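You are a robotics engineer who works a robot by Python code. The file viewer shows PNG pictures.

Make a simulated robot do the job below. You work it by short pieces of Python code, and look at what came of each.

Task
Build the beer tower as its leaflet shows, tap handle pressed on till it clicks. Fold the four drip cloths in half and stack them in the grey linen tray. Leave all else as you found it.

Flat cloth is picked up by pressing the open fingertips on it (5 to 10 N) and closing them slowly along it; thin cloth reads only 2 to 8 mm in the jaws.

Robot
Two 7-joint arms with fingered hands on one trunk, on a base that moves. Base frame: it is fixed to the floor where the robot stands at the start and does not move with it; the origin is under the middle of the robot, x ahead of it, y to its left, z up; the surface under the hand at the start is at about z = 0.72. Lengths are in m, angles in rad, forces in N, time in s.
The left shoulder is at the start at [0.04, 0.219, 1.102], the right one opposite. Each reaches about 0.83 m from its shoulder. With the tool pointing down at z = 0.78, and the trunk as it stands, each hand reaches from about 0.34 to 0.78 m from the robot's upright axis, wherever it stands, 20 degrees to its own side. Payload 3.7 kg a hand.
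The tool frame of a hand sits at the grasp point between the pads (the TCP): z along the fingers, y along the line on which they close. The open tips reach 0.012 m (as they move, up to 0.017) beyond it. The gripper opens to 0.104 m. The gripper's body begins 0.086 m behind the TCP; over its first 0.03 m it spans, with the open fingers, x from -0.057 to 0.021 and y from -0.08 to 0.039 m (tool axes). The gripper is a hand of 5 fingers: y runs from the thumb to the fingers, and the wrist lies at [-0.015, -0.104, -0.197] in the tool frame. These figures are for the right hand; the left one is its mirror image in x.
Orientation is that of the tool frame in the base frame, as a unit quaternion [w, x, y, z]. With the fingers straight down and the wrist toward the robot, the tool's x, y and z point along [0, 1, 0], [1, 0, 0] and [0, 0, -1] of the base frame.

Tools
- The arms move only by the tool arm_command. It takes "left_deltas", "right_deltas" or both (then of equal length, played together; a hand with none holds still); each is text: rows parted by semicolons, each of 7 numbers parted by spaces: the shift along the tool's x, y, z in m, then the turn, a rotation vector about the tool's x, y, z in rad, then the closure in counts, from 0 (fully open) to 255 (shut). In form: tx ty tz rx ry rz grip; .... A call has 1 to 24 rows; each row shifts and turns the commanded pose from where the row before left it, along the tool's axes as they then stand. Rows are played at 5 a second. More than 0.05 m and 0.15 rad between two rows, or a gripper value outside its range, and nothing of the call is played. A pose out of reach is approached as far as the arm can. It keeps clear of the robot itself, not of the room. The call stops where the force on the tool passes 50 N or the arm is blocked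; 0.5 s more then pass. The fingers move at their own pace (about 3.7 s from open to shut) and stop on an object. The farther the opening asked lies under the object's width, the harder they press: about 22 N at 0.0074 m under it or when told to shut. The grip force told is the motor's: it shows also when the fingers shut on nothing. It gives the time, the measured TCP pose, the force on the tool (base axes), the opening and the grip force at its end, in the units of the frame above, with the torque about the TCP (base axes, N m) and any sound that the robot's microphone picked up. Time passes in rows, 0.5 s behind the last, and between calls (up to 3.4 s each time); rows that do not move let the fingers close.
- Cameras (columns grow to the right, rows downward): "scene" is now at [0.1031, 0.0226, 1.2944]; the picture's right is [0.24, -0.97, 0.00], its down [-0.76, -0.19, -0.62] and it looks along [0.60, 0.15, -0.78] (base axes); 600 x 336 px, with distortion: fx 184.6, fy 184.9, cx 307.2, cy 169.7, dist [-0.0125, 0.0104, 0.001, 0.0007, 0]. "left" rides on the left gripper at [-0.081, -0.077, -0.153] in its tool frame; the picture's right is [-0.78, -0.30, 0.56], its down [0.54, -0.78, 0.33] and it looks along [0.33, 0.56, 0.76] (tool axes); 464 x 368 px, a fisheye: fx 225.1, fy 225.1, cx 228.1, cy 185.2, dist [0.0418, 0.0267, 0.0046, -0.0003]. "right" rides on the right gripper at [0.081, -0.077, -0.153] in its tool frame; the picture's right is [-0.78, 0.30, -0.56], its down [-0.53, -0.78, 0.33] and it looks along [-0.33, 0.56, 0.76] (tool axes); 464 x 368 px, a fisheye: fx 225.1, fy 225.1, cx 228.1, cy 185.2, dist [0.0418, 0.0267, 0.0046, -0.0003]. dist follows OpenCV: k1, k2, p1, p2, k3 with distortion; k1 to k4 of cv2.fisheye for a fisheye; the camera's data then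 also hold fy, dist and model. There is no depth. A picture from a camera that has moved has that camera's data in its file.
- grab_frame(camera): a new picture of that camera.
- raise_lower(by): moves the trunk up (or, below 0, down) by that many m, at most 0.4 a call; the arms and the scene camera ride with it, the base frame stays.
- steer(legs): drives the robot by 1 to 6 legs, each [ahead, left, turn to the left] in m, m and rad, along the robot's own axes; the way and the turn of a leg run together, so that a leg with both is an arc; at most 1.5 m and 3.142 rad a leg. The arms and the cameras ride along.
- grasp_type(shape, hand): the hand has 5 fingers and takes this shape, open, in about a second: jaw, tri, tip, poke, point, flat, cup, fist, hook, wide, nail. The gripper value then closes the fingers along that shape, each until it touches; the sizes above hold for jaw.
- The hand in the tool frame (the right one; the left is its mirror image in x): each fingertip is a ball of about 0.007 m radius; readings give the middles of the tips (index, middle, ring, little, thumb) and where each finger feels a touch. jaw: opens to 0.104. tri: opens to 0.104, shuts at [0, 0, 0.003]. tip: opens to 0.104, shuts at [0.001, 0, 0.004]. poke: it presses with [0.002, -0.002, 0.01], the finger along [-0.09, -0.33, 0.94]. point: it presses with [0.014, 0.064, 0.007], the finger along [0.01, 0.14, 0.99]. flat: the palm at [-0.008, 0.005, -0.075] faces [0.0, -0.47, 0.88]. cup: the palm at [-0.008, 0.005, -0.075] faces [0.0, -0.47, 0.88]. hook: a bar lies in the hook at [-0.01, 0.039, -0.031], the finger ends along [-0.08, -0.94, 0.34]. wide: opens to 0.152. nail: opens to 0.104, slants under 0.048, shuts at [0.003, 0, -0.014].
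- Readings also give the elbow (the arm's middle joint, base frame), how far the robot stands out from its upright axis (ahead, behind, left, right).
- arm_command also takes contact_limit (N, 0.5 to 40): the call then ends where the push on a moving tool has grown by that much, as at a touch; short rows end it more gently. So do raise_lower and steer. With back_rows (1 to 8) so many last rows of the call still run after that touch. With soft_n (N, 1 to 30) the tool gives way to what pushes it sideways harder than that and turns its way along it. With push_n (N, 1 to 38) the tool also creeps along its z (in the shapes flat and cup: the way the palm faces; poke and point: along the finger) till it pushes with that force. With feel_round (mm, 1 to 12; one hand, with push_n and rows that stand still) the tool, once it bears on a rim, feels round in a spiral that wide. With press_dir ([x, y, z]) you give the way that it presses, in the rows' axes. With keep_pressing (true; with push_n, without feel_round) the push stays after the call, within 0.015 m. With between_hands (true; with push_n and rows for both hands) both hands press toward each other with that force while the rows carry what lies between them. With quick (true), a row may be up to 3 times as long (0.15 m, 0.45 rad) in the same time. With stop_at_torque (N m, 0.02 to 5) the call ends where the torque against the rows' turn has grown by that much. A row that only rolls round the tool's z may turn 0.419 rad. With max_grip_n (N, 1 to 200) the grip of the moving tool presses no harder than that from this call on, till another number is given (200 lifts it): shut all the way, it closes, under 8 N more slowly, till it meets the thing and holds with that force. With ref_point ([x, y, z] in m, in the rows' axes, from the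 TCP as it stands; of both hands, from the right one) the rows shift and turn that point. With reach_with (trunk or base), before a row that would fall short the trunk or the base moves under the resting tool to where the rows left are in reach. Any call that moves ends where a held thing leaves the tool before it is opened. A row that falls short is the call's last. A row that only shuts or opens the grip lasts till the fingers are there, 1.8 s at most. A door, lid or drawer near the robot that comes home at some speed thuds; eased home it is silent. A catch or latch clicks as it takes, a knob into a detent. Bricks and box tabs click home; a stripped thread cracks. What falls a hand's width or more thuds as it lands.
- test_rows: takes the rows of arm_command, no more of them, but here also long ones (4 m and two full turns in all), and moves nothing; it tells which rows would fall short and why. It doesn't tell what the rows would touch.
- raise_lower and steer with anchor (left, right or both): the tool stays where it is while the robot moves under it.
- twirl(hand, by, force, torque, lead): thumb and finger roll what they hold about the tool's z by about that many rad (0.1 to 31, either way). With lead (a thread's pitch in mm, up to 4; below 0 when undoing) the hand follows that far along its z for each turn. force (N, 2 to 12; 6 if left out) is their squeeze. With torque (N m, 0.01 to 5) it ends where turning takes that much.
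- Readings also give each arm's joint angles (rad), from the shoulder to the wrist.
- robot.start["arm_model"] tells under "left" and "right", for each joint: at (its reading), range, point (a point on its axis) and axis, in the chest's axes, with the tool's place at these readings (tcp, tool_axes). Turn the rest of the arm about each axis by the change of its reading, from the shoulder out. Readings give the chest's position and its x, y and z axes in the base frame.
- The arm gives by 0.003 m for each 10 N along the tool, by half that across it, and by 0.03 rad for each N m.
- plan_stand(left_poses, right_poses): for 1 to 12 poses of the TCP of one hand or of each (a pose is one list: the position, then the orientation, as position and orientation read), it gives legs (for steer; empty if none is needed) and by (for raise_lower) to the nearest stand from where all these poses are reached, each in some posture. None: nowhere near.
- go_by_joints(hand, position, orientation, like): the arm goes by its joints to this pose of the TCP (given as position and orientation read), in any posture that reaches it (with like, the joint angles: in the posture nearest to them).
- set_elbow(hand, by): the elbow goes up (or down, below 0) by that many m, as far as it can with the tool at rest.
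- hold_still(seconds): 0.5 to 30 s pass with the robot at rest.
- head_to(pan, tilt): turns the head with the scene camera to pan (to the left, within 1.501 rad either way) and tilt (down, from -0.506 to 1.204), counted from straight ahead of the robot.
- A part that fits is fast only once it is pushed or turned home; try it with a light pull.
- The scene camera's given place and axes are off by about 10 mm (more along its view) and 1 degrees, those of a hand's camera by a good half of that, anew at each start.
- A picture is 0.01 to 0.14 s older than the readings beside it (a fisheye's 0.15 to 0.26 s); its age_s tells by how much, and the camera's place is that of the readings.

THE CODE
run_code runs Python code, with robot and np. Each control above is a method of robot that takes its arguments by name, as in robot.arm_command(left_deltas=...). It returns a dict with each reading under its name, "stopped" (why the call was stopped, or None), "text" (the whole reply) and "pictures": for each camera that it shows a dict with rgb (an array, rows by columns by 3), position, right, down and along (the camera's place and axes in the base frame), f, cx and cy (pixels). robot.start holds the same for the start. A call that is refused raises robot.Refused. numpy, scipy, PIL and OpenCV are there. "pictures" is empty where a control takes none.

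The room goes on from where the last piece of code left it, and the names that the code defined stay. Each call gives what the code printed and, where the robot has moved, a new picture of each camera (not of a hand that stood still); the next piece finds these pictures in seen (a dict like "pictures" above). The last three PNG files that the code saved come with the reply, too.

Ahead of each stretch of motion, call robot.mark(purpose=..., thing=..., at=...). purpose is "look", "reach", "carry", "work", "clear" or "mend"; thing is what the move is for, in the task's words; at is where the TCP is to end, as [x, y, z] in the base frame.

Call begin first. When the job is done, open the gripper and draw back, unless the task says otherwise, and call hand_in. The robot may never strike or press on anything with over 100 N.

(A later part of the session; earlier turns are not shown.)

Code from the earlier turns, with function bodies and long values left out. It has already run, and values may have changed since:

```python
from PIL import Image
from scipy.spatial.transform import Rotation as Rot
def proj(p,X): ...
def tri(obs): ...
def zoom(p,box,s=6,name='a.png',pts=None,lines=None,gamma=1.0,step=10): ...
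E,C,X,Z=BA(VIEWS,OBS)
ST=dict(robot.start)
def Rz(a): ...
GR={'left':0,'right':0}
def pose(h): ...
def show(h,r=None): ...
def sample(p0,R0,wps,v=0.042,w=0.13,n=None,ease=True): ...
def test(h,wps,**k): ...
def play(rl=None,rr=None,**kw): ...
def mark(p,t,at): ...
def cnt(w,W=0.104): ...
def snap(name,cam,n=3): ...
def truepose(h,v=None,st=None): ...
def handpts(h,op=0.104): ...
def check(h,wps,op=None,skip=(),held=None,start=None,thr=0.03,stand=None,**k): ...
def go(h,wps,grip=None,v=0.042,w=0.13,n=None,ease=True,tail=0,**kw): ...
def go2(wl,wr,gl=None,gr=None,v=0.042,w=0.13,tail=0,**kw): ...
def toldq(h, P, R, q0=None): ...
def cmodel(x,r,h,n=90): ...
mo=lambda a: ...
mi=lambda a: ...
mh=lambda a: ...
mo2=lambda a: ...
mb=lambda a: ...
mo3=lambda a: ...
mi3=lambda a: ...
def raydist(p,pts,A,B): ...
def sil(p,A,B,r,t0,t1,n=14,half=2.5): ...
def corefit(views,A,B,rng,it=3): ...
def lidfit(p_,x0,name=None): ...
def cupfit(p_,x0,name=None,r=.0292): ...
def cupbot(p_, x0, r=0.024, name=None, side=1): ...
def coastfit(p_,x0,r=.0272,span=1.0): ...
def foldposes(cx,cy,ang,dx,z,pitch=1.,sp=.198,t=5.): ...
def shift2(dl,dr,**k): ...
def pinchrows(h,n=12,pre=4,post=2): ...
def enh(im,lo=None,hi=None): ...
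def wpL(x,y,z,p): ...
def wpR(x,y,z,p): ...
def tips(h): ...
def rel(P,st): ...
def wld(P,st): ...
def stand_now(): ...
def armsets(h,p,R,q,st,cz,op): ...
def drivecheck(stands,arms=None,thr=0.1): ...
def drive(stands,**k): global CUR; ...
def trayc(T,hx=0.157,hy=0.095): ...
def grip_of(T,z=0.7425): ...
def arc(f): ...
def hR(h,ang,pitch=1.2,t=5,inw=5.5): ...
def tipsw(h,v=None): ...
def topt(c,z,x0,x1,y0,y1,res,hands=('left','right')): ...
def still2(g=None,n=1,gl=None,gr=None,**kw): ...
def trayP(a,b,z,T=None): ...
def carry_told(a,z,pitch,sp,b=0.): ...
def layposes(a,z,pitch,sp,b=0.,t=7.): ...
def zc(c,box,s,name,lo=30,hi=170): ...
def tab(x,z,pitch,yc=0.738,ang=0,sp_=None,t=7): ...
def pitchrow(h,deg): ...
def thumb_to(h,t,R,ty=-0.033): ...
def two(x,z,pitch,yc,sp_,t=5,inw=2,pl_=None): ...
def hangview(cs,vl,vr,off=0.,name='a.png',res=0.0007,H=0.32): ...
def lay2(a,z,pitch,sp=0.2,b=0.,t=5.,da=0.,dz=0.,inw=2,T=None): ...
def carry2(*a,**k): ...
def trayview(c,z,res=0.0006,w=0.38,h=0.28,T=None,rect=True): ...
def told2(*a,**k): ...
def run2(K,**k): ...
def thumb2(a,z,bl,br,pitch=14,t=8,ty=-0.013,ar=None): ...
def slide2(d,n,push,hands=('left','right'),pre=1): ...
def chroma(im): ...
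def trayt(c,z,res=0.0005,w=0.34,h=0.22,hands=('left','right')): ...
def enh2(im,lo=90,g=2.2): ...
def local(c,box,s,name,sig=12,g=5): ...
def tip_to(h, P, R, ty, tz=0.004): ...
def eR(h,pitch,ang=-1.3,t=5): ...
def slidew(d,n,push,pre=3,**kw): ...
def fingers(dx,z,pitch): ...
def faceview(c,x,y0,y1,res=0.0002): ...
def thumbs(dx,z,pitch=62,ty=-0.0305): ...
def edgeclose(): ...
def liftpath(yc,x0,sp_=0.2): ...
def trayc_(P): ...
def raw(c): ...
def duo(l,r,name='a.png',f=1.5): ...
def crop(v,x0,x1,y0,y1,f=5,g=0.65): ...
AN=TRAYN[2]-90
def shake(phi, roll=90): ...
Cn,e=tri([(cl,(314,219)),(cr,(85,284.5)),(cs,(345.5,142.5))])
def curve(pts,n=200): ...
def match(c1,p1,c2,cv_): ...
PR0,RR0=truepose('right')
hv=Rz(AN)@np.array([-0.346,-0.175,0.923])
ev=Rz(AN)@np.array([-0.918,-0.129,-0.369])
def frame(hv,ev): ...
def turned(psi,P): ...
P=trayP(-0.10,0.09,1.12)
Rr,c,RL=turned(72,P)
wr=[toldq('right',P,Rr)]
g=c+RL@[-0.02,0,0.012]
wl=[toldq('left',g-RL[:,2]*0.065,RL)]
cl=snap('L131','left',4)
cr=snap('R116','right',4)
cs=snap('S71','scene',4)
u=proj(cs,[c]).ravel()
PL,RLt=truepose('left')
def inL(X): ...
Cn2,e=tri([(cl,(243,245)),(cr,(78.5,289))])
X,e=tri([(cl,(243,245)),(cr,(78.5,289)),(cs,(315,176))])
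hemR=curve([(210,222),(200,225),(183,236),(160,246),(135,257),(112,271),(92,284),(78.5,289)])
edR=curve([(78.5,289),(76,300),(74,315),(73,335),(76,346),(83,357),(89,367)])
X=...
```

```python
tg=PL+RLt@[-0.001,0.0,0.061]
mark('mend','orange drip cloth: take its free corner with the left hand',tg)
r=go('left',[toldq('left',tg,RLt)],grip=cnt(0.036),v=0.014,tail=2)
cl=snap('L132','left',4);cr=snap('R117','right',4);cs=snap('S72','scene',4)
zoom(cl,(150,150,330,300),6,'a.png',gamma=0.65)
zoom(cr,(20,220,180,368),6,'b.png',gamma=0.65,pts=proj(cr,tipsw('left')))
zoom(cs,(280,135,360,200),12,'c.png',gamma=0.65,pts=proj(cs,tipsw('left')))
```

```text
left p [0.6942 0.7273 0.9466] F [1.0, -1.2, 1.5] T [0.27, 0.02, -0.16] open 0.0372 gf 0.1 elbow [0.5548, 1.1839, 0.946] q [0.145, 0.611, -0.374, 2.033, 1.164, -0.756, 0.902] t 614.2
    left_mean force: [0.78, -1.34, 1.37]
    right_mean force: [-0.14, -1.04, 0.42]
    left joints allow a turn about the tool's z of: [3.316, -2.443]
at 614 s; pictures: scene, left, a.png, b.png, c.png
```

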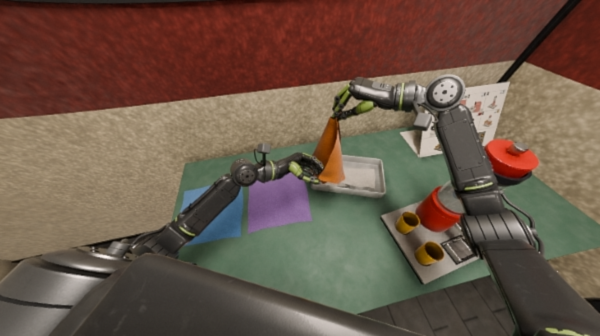

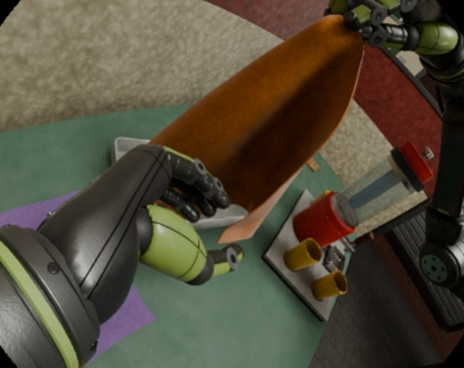

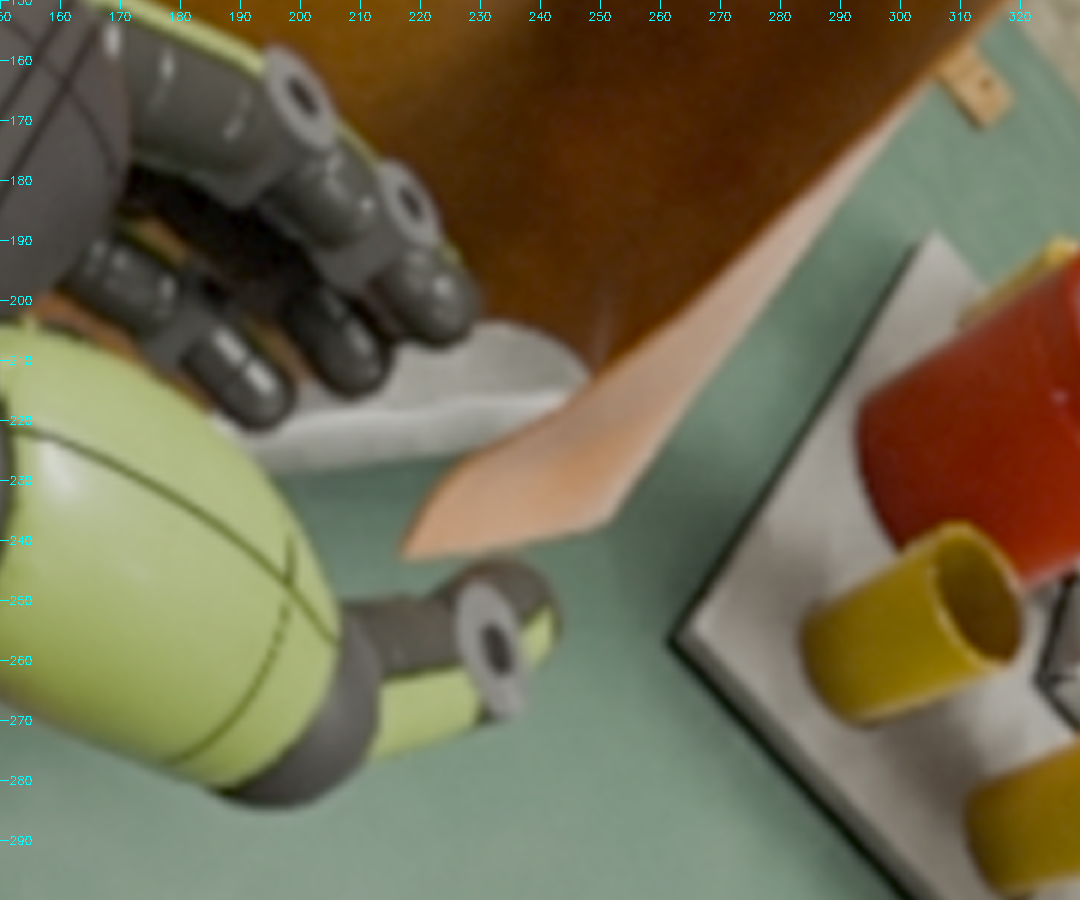

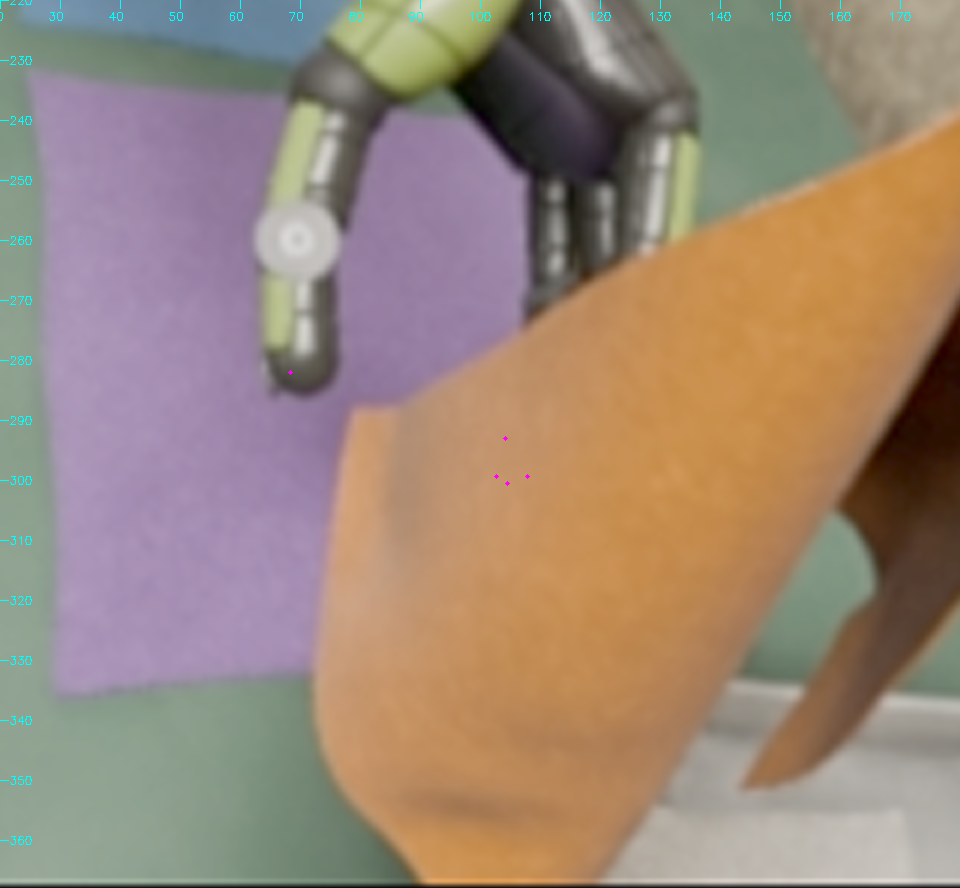

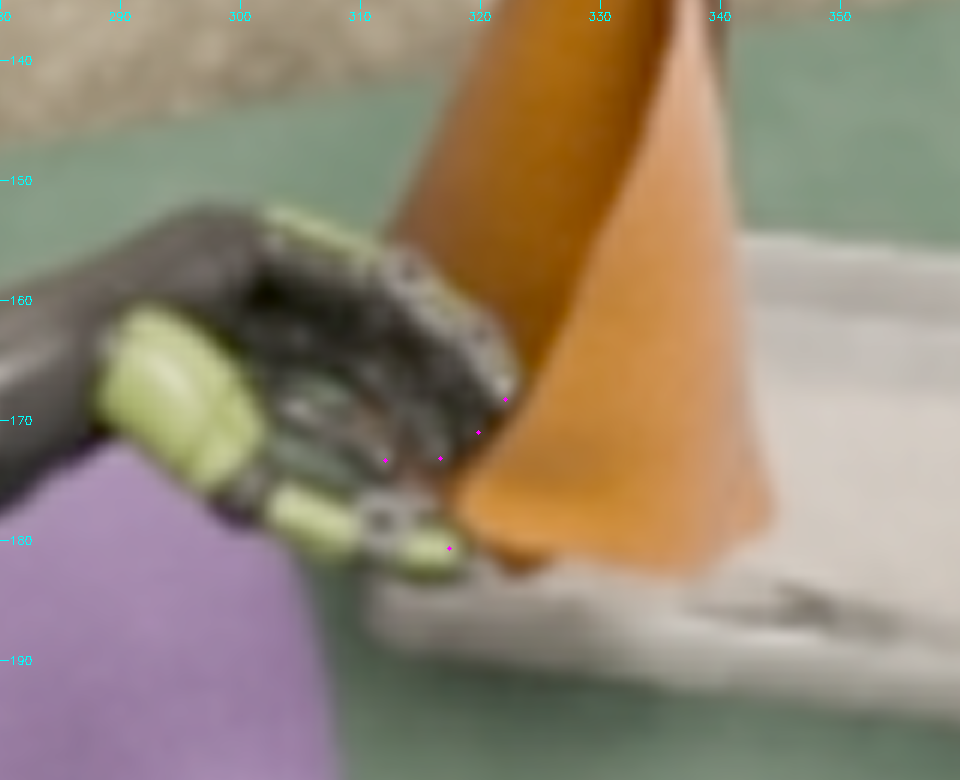

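```python
PL,RLt=truepose('left')
X,e=tri([(cl,(217,243)),(cr,(78.5,288))]);print('corner',trayc_(X),e,inL(X))
X,e=tri([(cl,(217,243)),(cs,(317.3,177))]);print('corner',trayc_(X),e,inL(X))
X,e=tri([(cl,(217,243)),(C['L131'],(243,245))]);print('corner LL',trayc_(X),e,inL(X))
X,e=tri([(cl,(235.5,251)),(cr,(70.3,280))]);print('thumb',e,inL(X),ST['left_fingertips'][4], proj(cl,tipsw('left')))
hemR=curve([(180,239),(160,249),(137,259),(108,274),(95,283),(87,287.5),(78.5,288)])
hemS=curve([(335,140),(331,152),(326,163),(322,170),(317.3,177)])
for p1 in [(226,227),(245,216),(265,201),(285,183),(305,163)]:
    X,b=match(cl,p1,cr,hemR);Y,b2=match(cl,p1,cs,hemS);print('hem',p1,inL(X),round(b[0],4),inL(Y),round(b2[0],4))
```

```text
corner [-0.178   0.1252  0.9331] [0.001, 0.001] [ 0.0132 -0.0096  0.0016]
corner [-0.175   0.1243  0.9351] [0.0028, 0.0028] [ 0.0109 -0.0069  0.0011]
corner LL [-0.1576  0.0723  0.8625] [0.0019, 0.0019] [0.057  0.0249 0.0729]
thumb [0.0008, 0.0008] [-0.0018 -0.0242  0.0001] [0.0002, -0.026, 0.003] [[224.4034 200.5122]
 [210.2533 209.3466]
 [194.1818 216.2632]
 [175.2791 218.3013]
 [236.5534 255.3607]]
hem (226, 227) [-0.0021 -0.0016 -0.0022] 0.0002 [0.0002 0.0003 0.0021] 0.0
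hem (245, 216) [-0.0211 -0.0019 -0.0013] 0.0002 [-0.0203 -0.0009  0.0007] 0.0
hem (265, 201) [-0.0417 -0.0009 -0.0028] 0.0002 [-0.0413  0.0001 -0.0011] 0.0
hem (285, 183) [-0.0624  0.0009 -0.0061] 0.0002 [-0.0621  0.0026 -0.0034] 0.0002
hem (305, 163) [-0.0827  0.0038 -0.0093] 0.0002 [-0.0827  0.0052 -0.0067] 0.0002
at 614 s; pictures: none, as the robot has not moved
```

```python
tg=PL+RLt@[-0.008,-0.005,0.012]
r=go('left',[toldq('left',tg,RLt)],grip=cnt(0.026),v=0.006,tail=2)
cl=snap('L133','left',4);cr=snap('R118','right',4);cs=snap('S73','scene',4)
zoom(cl,(150,150,330,300),6,'a.png',gamma=0.65)
zoom(cr,(20,220,180,368),6,'b.png',gamma=0.65,pts=proj(cr,tipsw('left')))
zoom(cs,(280,135,360,200),12,'c.png',gamma=0.65,pts=proj(cs,tipsw('left')))
```

```text
left p [0.6825 0.7174 0.9502] F [0.4, -1.3, 1.3] T [0.24, -0.01, -0.08] open 0.0265 gf 0.0 elbow [0.551, 1.1761, 0.94] q [0.147, 0.581, -0.391, 2.063, 1.093, -0.771, 0.956] t 615.7
    left_mean force: [0.54, -1.33, 1.37]
    right_mean force: [-0.09, -1.05, 0.5]
    left joints allow a turn about the tool's z of: [0.349, -2.269]
at 616 s; pictures: scene, left, a.png, b.png, c.png
```

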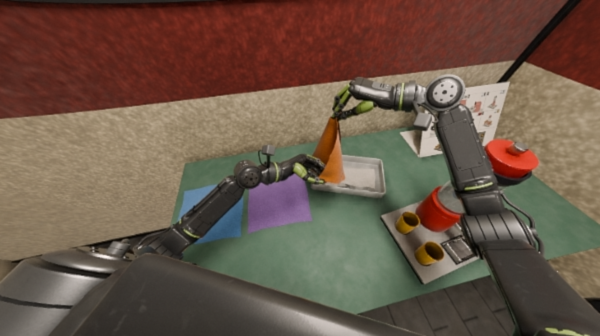

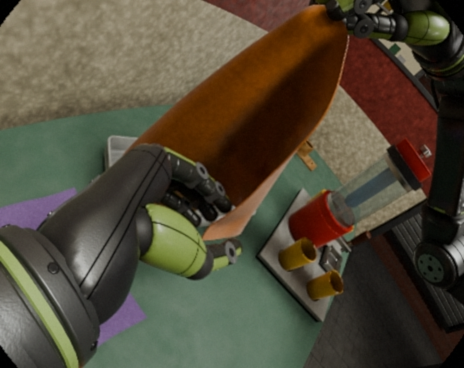

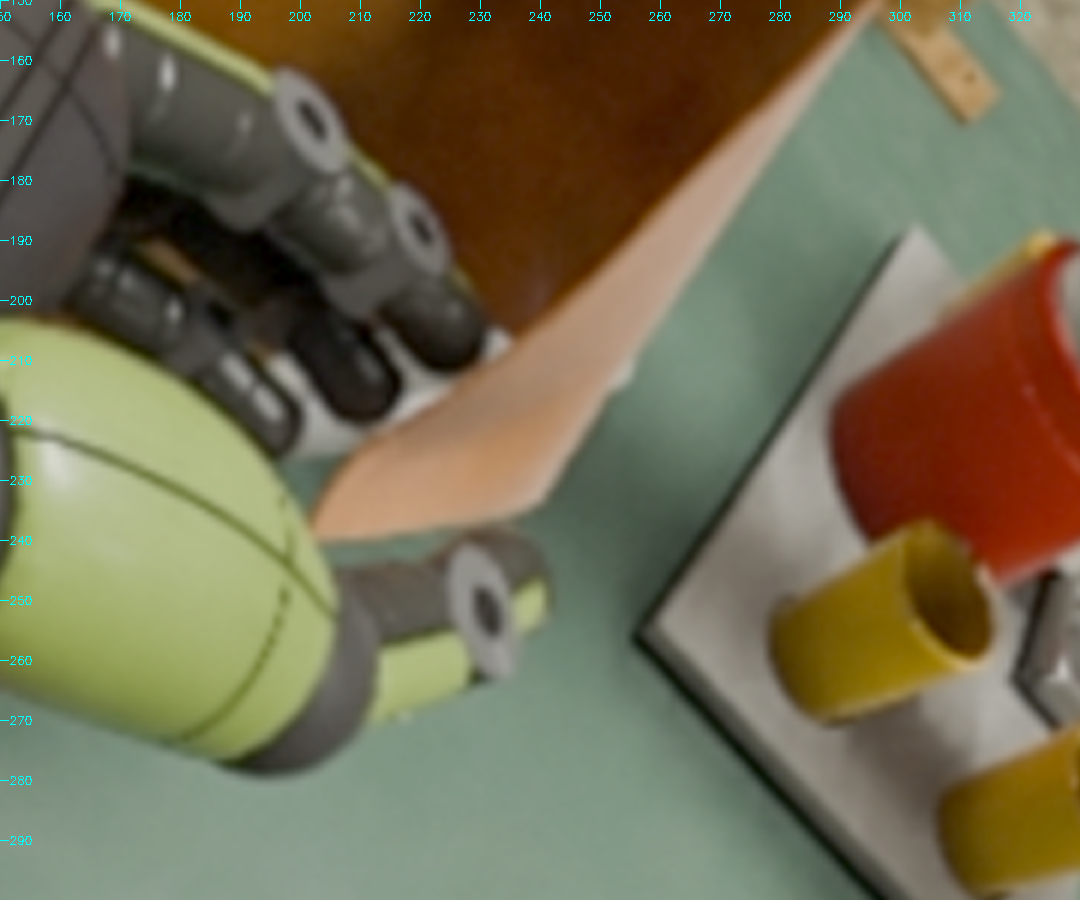

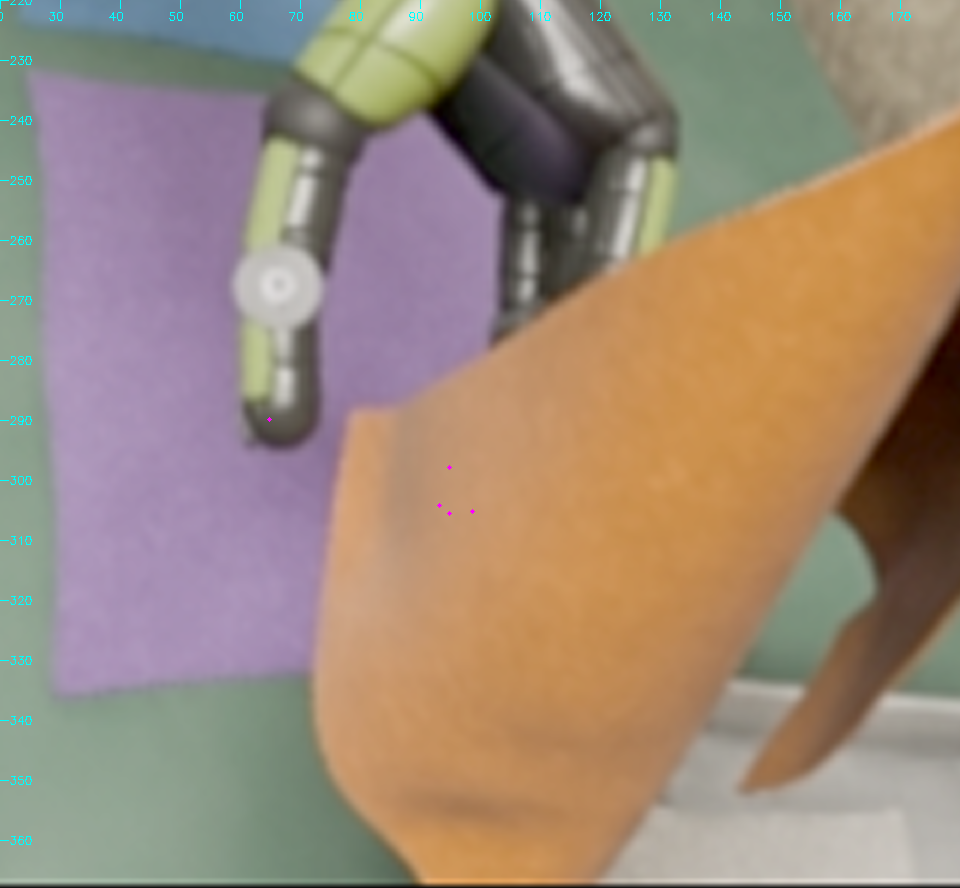

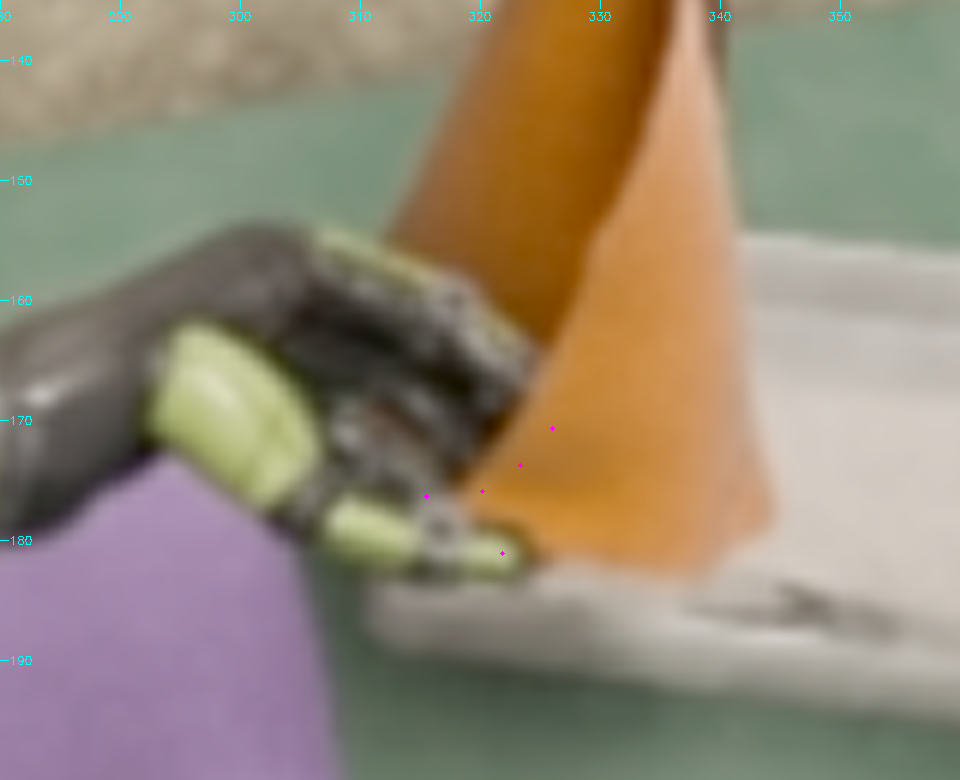

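```python
r=play(['0 0 0 0 0 0 255']*2,None,max_grip_n=10);show('left',r)
cl=snap('L134','left',3)
zoom(cl,(150,150,330,300),6,'a.png',gamma=0.65)
from scipy.spatial.transform import Slerp
def slerp(A,B,f): return Slerp([0,1],Rot.from_matrix([A,B]))([f]).as_matrix()[0]
E_=lay2(-0.01,1.05,32,sp=0.193)
PL,RLt=truepose('left');PR,RRt=truepose('right')
d0=PL-PR;d1=E_['left'][0]-E_['right'][0];m0=(PL+PR)/2;m1=(E_['left'][0]+E_['right'][0])/2
K=[]
for f,dzm in((0.33,0.015),(0.66,0.015),(1,0)):
    d=d0*(1-f)+d1*f;d*=0.188/np.linalg.norm(d) if f<1 else 1;m=m0*(1-f)+m1*f+[0,0,dzm]
    K.append({'left':toldq('left',m+d/2,slerp(RLt,E_['left'][1],f)),'right':toldq('right',m-d/2,slerp(RRt,E_['right'][1],f))})
def handgap(K,n=24):
    out=[]
    A=sample(*pose('left'),[k['left'] for k in K],n=n);B=sample(*pose('right'),[k['right'] for k in K],n=n)
    for (pl,Rl),(pr,Rr_) in zip(zip(*A),zip(*B)):
        a=handpts('left',0.0);b=handpts('right',0.0);X=pl+a[:,:3]@Rl.T;Y=pr+b[:,:3]@Rr_.T
        D=np.linalg.norm(X[:,None]-Y[None],axis=2)-a[:,3][:,None]-b[:,3][None]
        cam=np.linalg.norm(pl+Rl@[-0.081,-0.077,-0.153]-pr-Rr_@[0.081,-0.077,-0.153])
        out.append((D.min(),cam,np.linalg.norm(pl-pr),pl[2],pr[2]))
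    return np.round(out,3)
print(handgap(K).T)
check('right',[k['right'] for k in K],thr=0.08);check('left',[k['left'] for k in K],thr=0.1)
```

```text
left p [0.6827 0.7175 0.9502] F [0.4, -1.3, 1.6] T [0.28, -0.01, -0.07] open 0.0 gf 10.5 elbow [0.551, 1.1761, 0.94] q [0.147, 0.581, -0.391, 2.063, 1.093, -0.77, 0.956] t 617.9
    left_mean force: [0.58, -1.34, 1.34]
    right_mean force: [-0.05, -1.12, 0.47]
    left joints allow a turn about the tool's z of: [0.349, -2.269]
[[0.136 0.137 0.137 0.137 0.137 0.138 0.138 0.138 0.138 0.139 0.139 0.14  0.141 0.143 0.138 0.126 0.114 0.1   0.086 0.071 0.056 0.04  0.023 0.011 0.005]
 [0.286 0.284 0.28  0.275 0.269 0.263 0.256 0.248 0.24  0.232 0.224 0.215 0.205 0.195 0.185 0.174 0.163 0.15  0.137 0.123 0.108 0.093 0.078 0.066 0.06 ]
 [0.187 0.187 0.187 0.187 0.187 0.186 0.186 0.186 0.185 0.185 0.184 0.182 0.181 0.181 0.181 0.182 0.183 0.185 0.186 0.186 0.187 0.187 0.187 0.186 0.186]
 [0.95  0.952 0.955 0.959 0.963 0.968 0.972 0.977 0.982 0.987 0.993 0.999 1.005 1.011 1.016 1.021 1.026 1.03  1.034 1.038 1.042 1.045 1.048 1.05  1.051]
 [1.12  1.122 1.124 1.126 1.127 1.128 1.129 1.129 1.129 1.128 1.125 1.121 1.116 1.111 1.105 1.1   1.094 1.089 1.083 1.078 1.071 1.065 1.058 1.053 1.05 ]]
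right n 16 ik err 0.0 q [ 0.76  0.52 -0.6   1.88  0.29 -1.11  0.65] elbow [0.329 0.441 1.011] {'arm-tube': (0.073, 3), 'arm-collar': (0.058, 3), 'arm-lid': (0.056, 4)}
left n 17 ik err 0.0 q [ 0.93  0.34 -0.94  1.89 -0.03 -1.44  1.05] elbow [0.687 1.016 1.032] {}
at 618 s; pictures: scene, left, a.png
```

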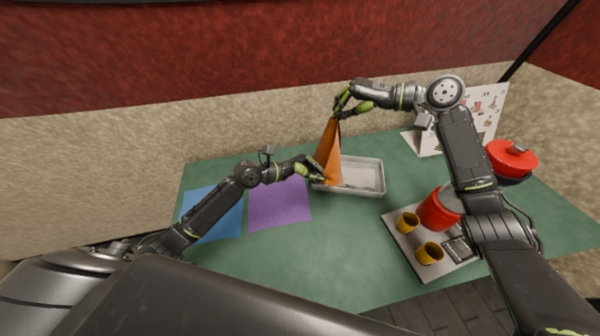

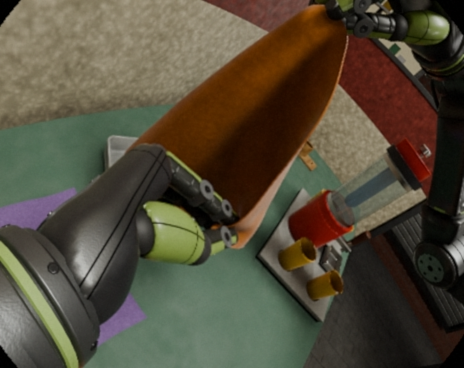

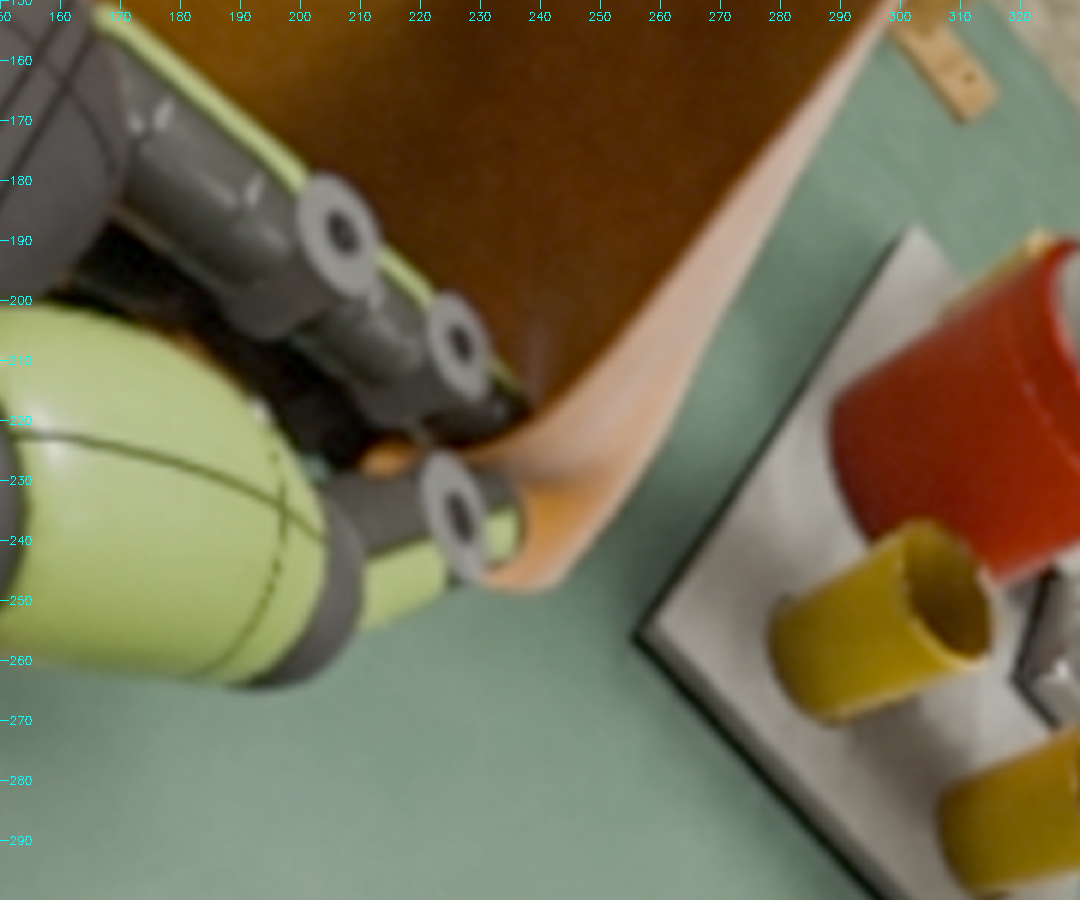

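```python
K[-1]=told2(0.0,1.04,31,sp=0.197,dz=0.003)
mark('mend','orange drip cloth: hang it flat over the linen tray',trayP(0,0,1.04))
r=run2(K,v=0.02,w=0.085,tail=3)
cl=snap('L135','left',3);cr=snap('R119','right',3);cs=snap('S74','scene',3)
print(trayc_(truepose('left')[0]),trayc_(truepose('right')[0]),GR)
duo('L135','R119')
hangview([cl,cr,cs],'L135','R119',0.018,'b.png',res=0.0008)
Image.fromarray(np.hstack([crop('L135',384,464,50,150,6),crop('R119',180,260,190,290,6),crop('R119',0,80,50,150,6)])).save('c.png')
```

```text
left p [0.8409 0.6423 1.0406] F [0.7, 1.0, 1.1] T [0.02, 0.19, -0.18] open 0.0 gf 10.1 elbow [0.6701, 1.009, 1.0121] q [0.852, 0.29, -0.838, 1.848, -0.063, -1.395, 0.941] t 623.3
right p [0.7721 0.4656 1.0437] F [-0.3, 0.6, 0.0] T [-0.07, -0.02, -0.1] open 0.0 gf 10.0 elbow [0.3351, 0.456, 1.0028] q [0.737, 0.459, -0.543, 1.836, 0.29, -1.103, 0.572] t 623.3
    left_mean force: [0.69, 0.8, 1.14]
    right_mean force: [-0.36, 0.5, -0.2]
    left joints allow a turn about the tool's z of: [4.014, -1.396]
    right joints allow a turn about the tool's z of: [2.094, -3.491]
[0.0002 0.0985 1.039 ] [ 0.0004 -0.098   1.0435] {'left': 255, 'right': 255}
at 625 s; pictures: scene, right, left, a.png, b.png, c.png
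```

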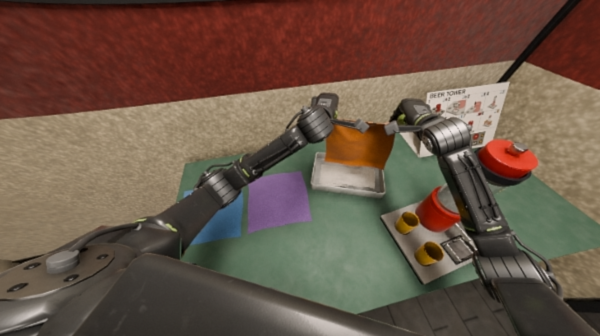

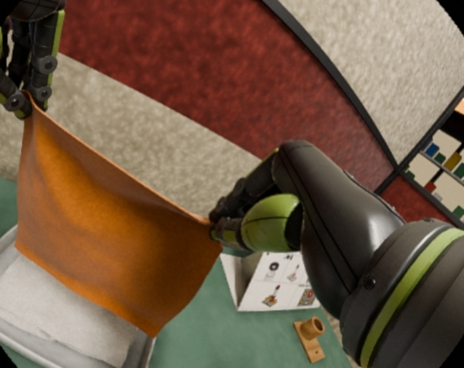

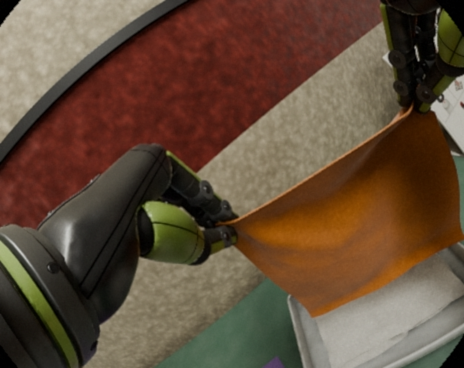

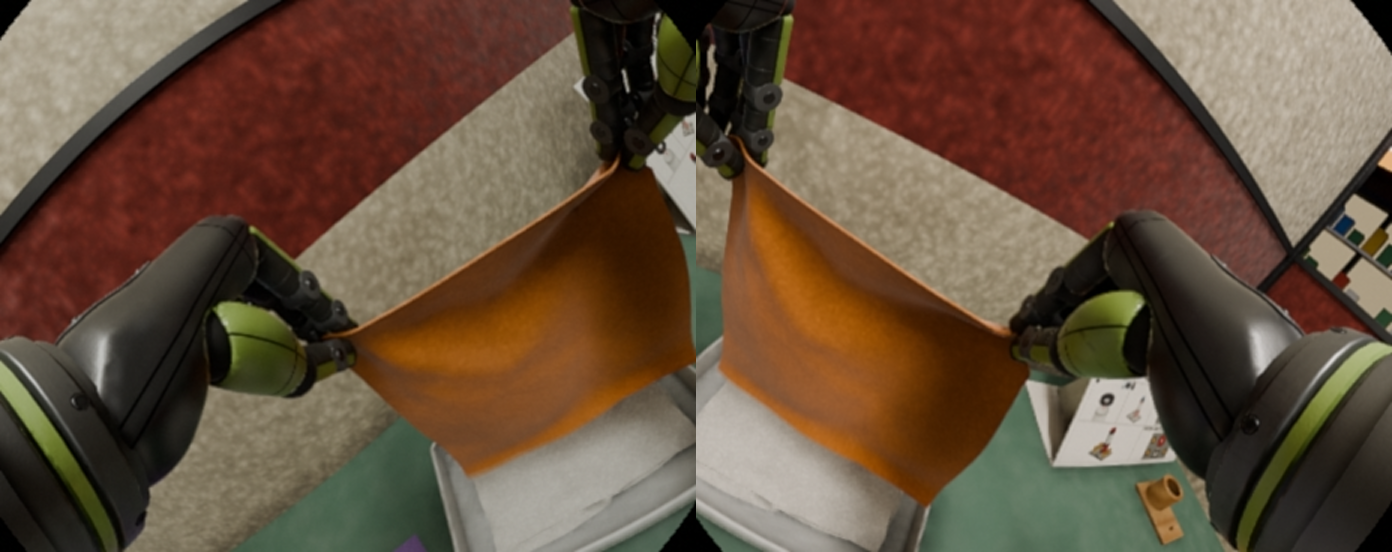

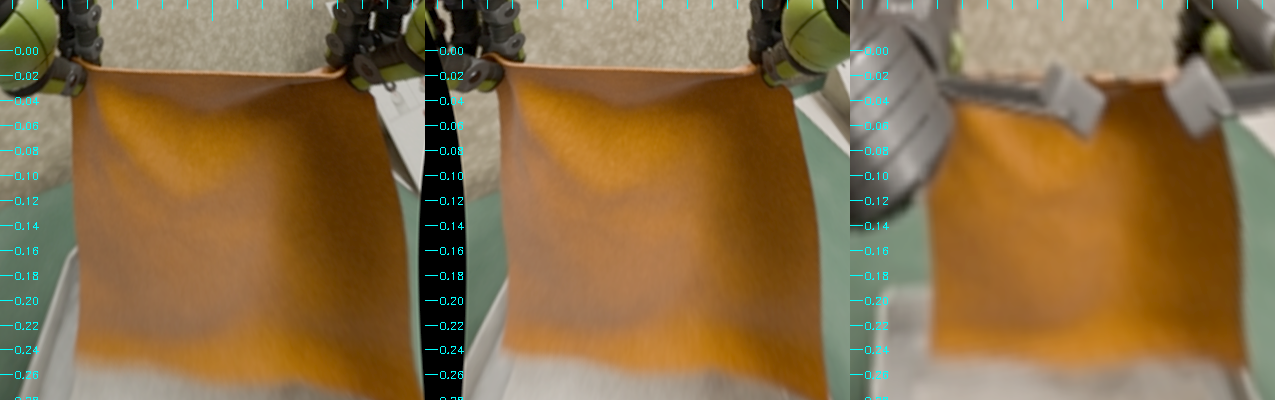

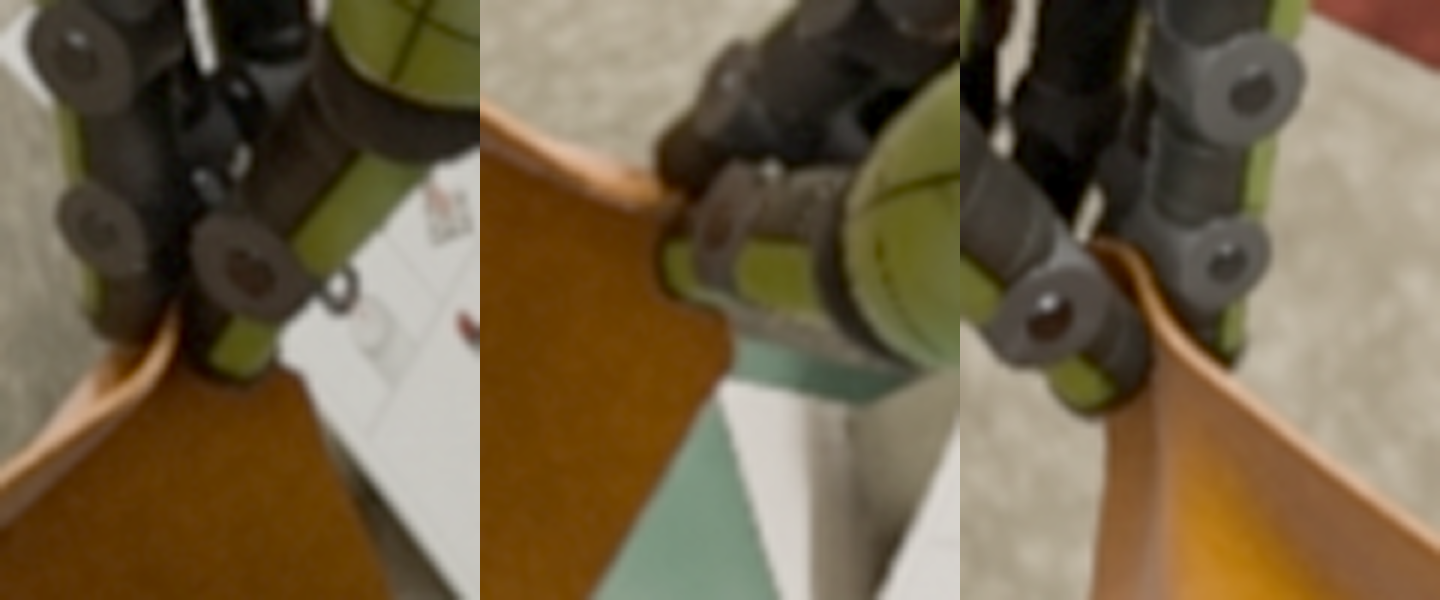

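```python
cl=snap('L135','left',5);cr=snap('R119','right',5);cs=snap('S74','scene',5)
zoom(cl,(280,190,464,340),5,'a.png',gamma=0.7)
zoom(cr,(0,210,190,360),5,'b.png',gamma=0.7)
zoom(cs,(310,110,400,200),9,'c.png',gamma=0.7)
```

```text
at 625 s; pictures: a.png, b.png, c.png
```

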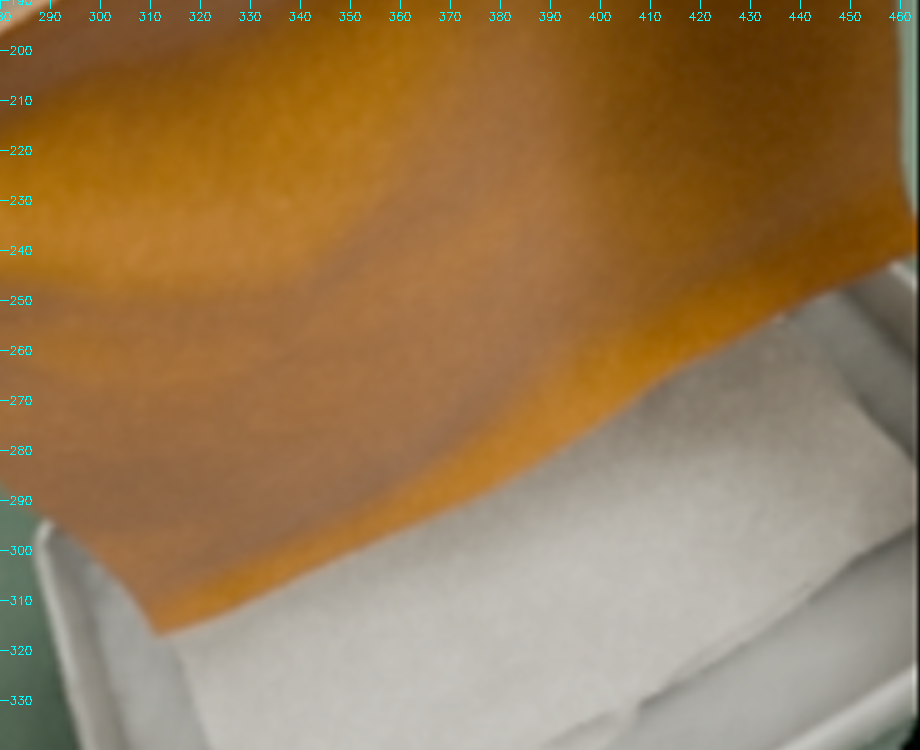

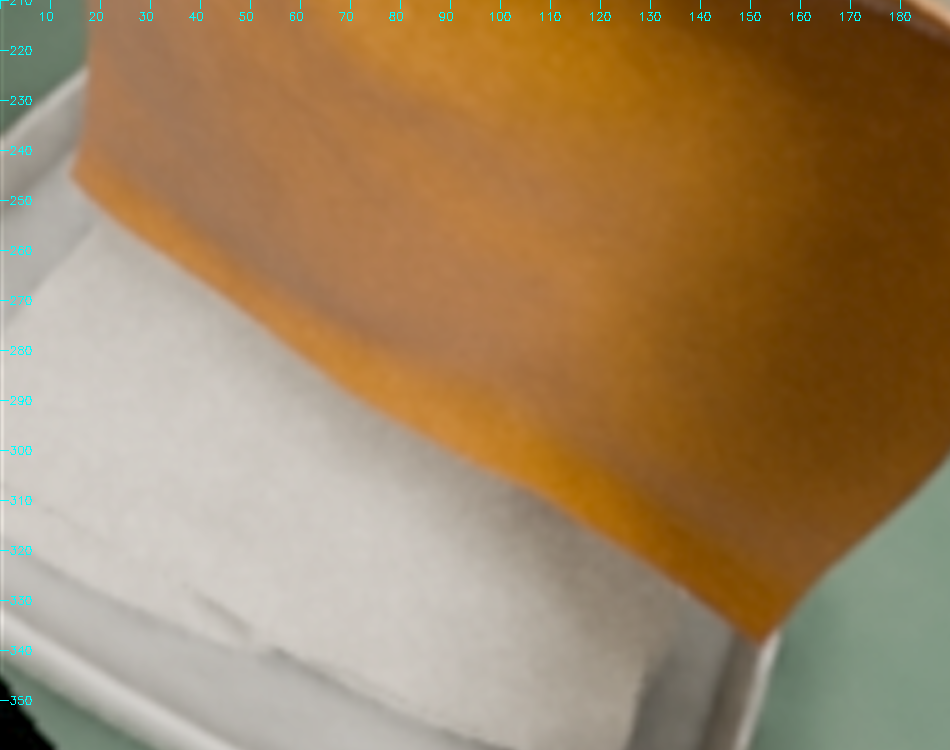

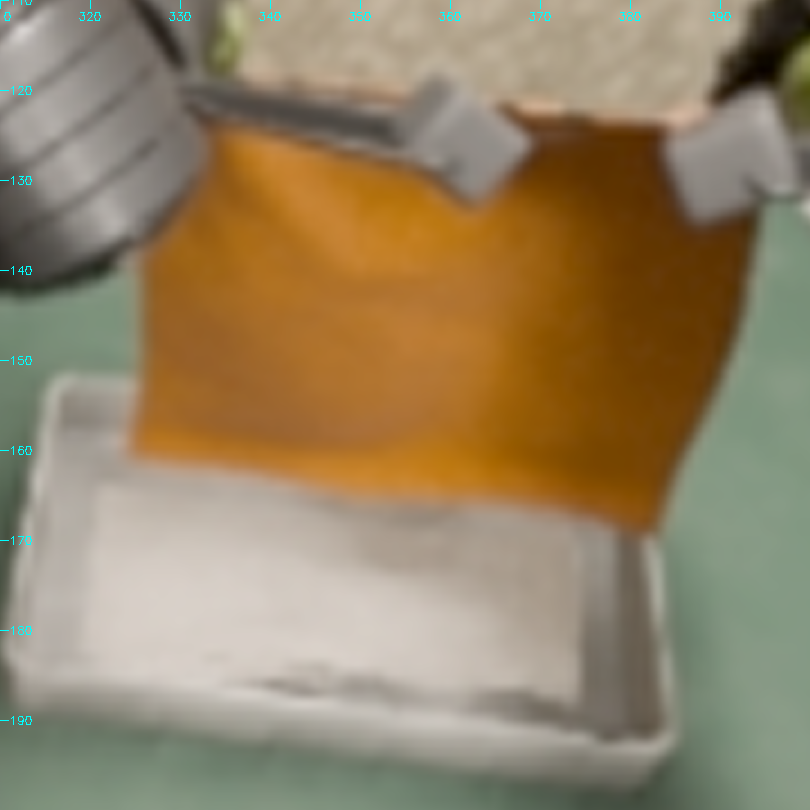

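```python
X,e=tri([(cl,(311.5,317)),(cr,(14,245)),(cs,(324.5,160.7))]);print('LB',trayc_(X),e)
X,e=tri([(cr,(152,339)),(cs,(383,169.5))]);print('RB',trayc_(X),e)
X,e=tri([(cr,(152,339)),(cs,(383,169.5)),(cl,(465,239.5))]);print('RB',trayc_(X),e)
```

```text
LB [0.0139 0.1072 0.8063] [0.0013, 0.0026, 0.0031]
RB [-0.0117 -0.1348  0.8155] [0.001, 0.001]
RB [-0.0133 -0.1341  0.8174] [0.0013, 0.001, 0.0008]
at 625 s; pictures: none, as the robot has not moved
```

```python
sp=0.197
K=[told2(0.036,0.997,29,sp=sp,b=0.003,dz=-0.003,da=0.019),told2(0.041,0.963,28,sp=sp,b=0.003,dz=-0.003,da=0.021),told2(0.02,0.938,26,sp=sp,b=0.003,dz=-0.002,da=0.014),told2(-0.018,0.90,22,sp=sp,b=0.002,dz=-0.001,da=0.006),told2(-0.066,0.853,18,sp=sp,b=0.002,dz=0.0)]
mark('work','orange drip cloth: lay lower half in the linen tray',trayP(-0.066,0,0.853))
r=run2(K,v=0.014,w=0.08)
cl=snap('L136','left');cr=snap('R120','right')
print(trayc_(truepose('left')[0]),trayc_(truepose('right')[0]),GR)
duo('L136','R120')
Image.fromarray(np.hstack([trayview(cl,0.735),trayview(cr,0.735)])).save('c.png')
```

```text
left p [0.78   0.6691 0.8553] F [0.6, 0.0, 1.0] T [0.04, 0.18, -0.1] open 0.0 gf 10.2 elbow [0.61, 1.0509, 0.948] q [0.541, 0.321, -0.93, 1.782, -0.162, -1.262, 1.087] t 629.6
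right p [0.7098 0.4921 0.853 ] F [-0.1, 0.5, 0.1] T [-0.02, -0.01, -0.04] open 0.0 gf 10.0 elbow [0.2629, 0.484, 0.9511] q [0.414, 0.494, -0.607, 1.784, 0.208, -0.96, 0.62] t 629.6
    left joints allow a turn about the tool's z of: [4.189, -1.222]
    right joints allow a turn about the tool's z of: [1.745, -3.491]
[-0.0664  0.1007  0.8532] [-0.0673 -0.0971  0.8531] {'left': 255, 'right': 255}
at 630 s; pictures: scene, right, left, a.png, c.png
```

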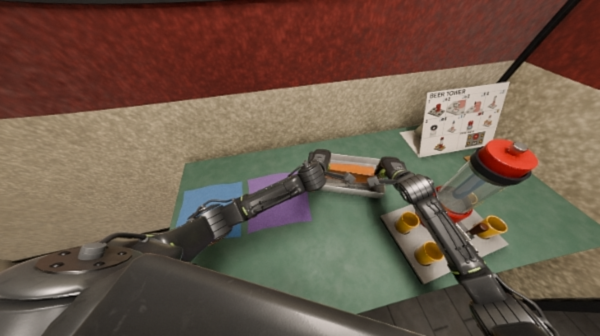

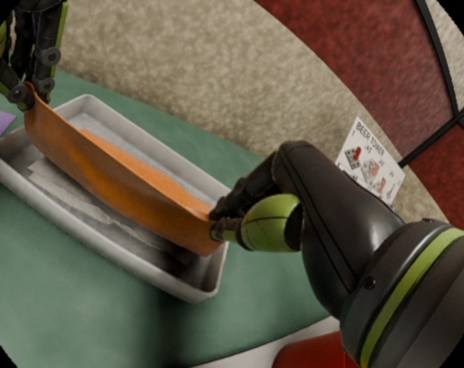

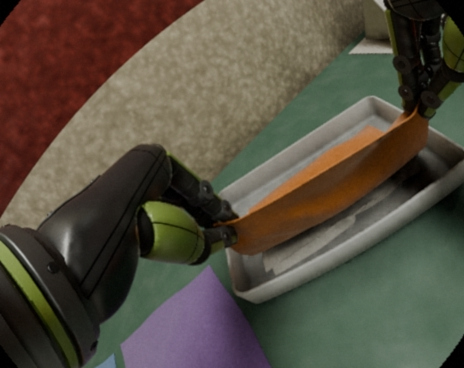

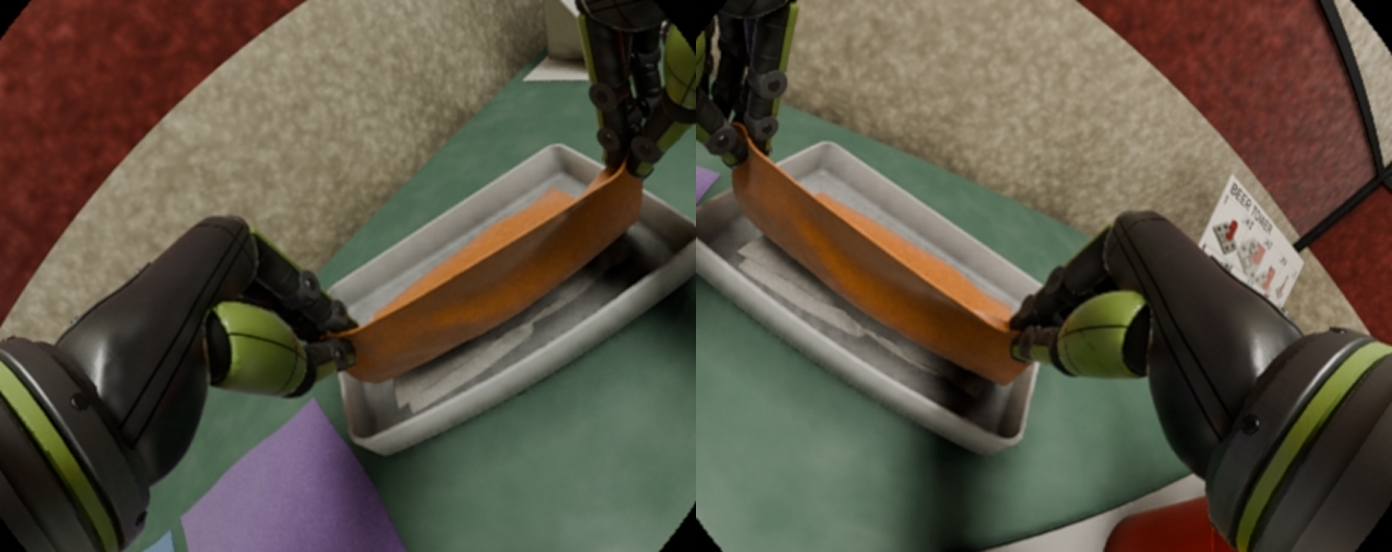

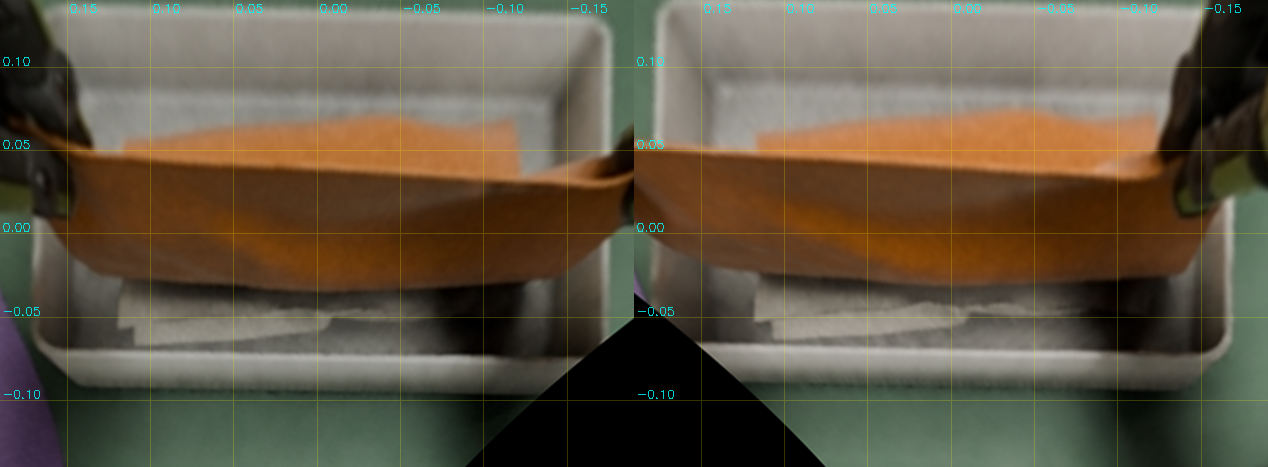

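```python
K=[told2(-0.048,0.834,15,sp=sp,b=0.002,dz=0.001,da=0.003),told2(-0.014,0.807,11,sp=sp,b=0.002,dz=0.001,da=0.007),told2(0.011,0.782,8,sp=sp,b=0.002,dz=0.002,da=0.01),told2(0.025,0.762,5,sp=sp,b=0.002,dz=0.002,da=0.011)]
mark('work','orange drip cloth: fold upper half over',trayP(0.03,0,0.762))
r=run2(K,v=0.014,w=0.08)
cl=snap('L137','left');cr=snap('R121','right')
print(trayc_(truepose('left')[0]),trayc_(truepose('right')[0]),GR)
duo('L137','R121')
Image.fromarray(np.hstack([trayview(cl,0.739),trayview(cr,0.739)])).save('c.png')
```

```text
left p [0.8665 0.6333 0.7636] F [0.7, -0.1, 1.1] T [0.06, 0.17, -0.06] open 0.0 gf 10.0 elbow [0.6339, 0.9769, 0.982] q [0.75, 0.145, -0.897, 1.059, 0.143, -0.923, 0.915] t 632.6
right p [0.8067 0.4544 0.7646] F [-0.3, 0.3, 0.0] T [-0.01, -0.05, -0.03] open 0.0 gf 9.7 elbow [0.3911, 0.5108, 0.993] q [0.777, 0.218, -0.705, 0.911, 0.483, -0.749, 0.323] t 632.6
    left joints allow a turn about the tool's z of: [0.698, -1.047]
    right joints allow a turn about the tool's z of: [1.047, -0.524]
[0.0256 0.1004 0.7615] [ 0.0366 -0.0952  0.7643] {'left': 255, 'right': 255}
at 633 s; pictures: scene, right, left, a.png, c.png
```

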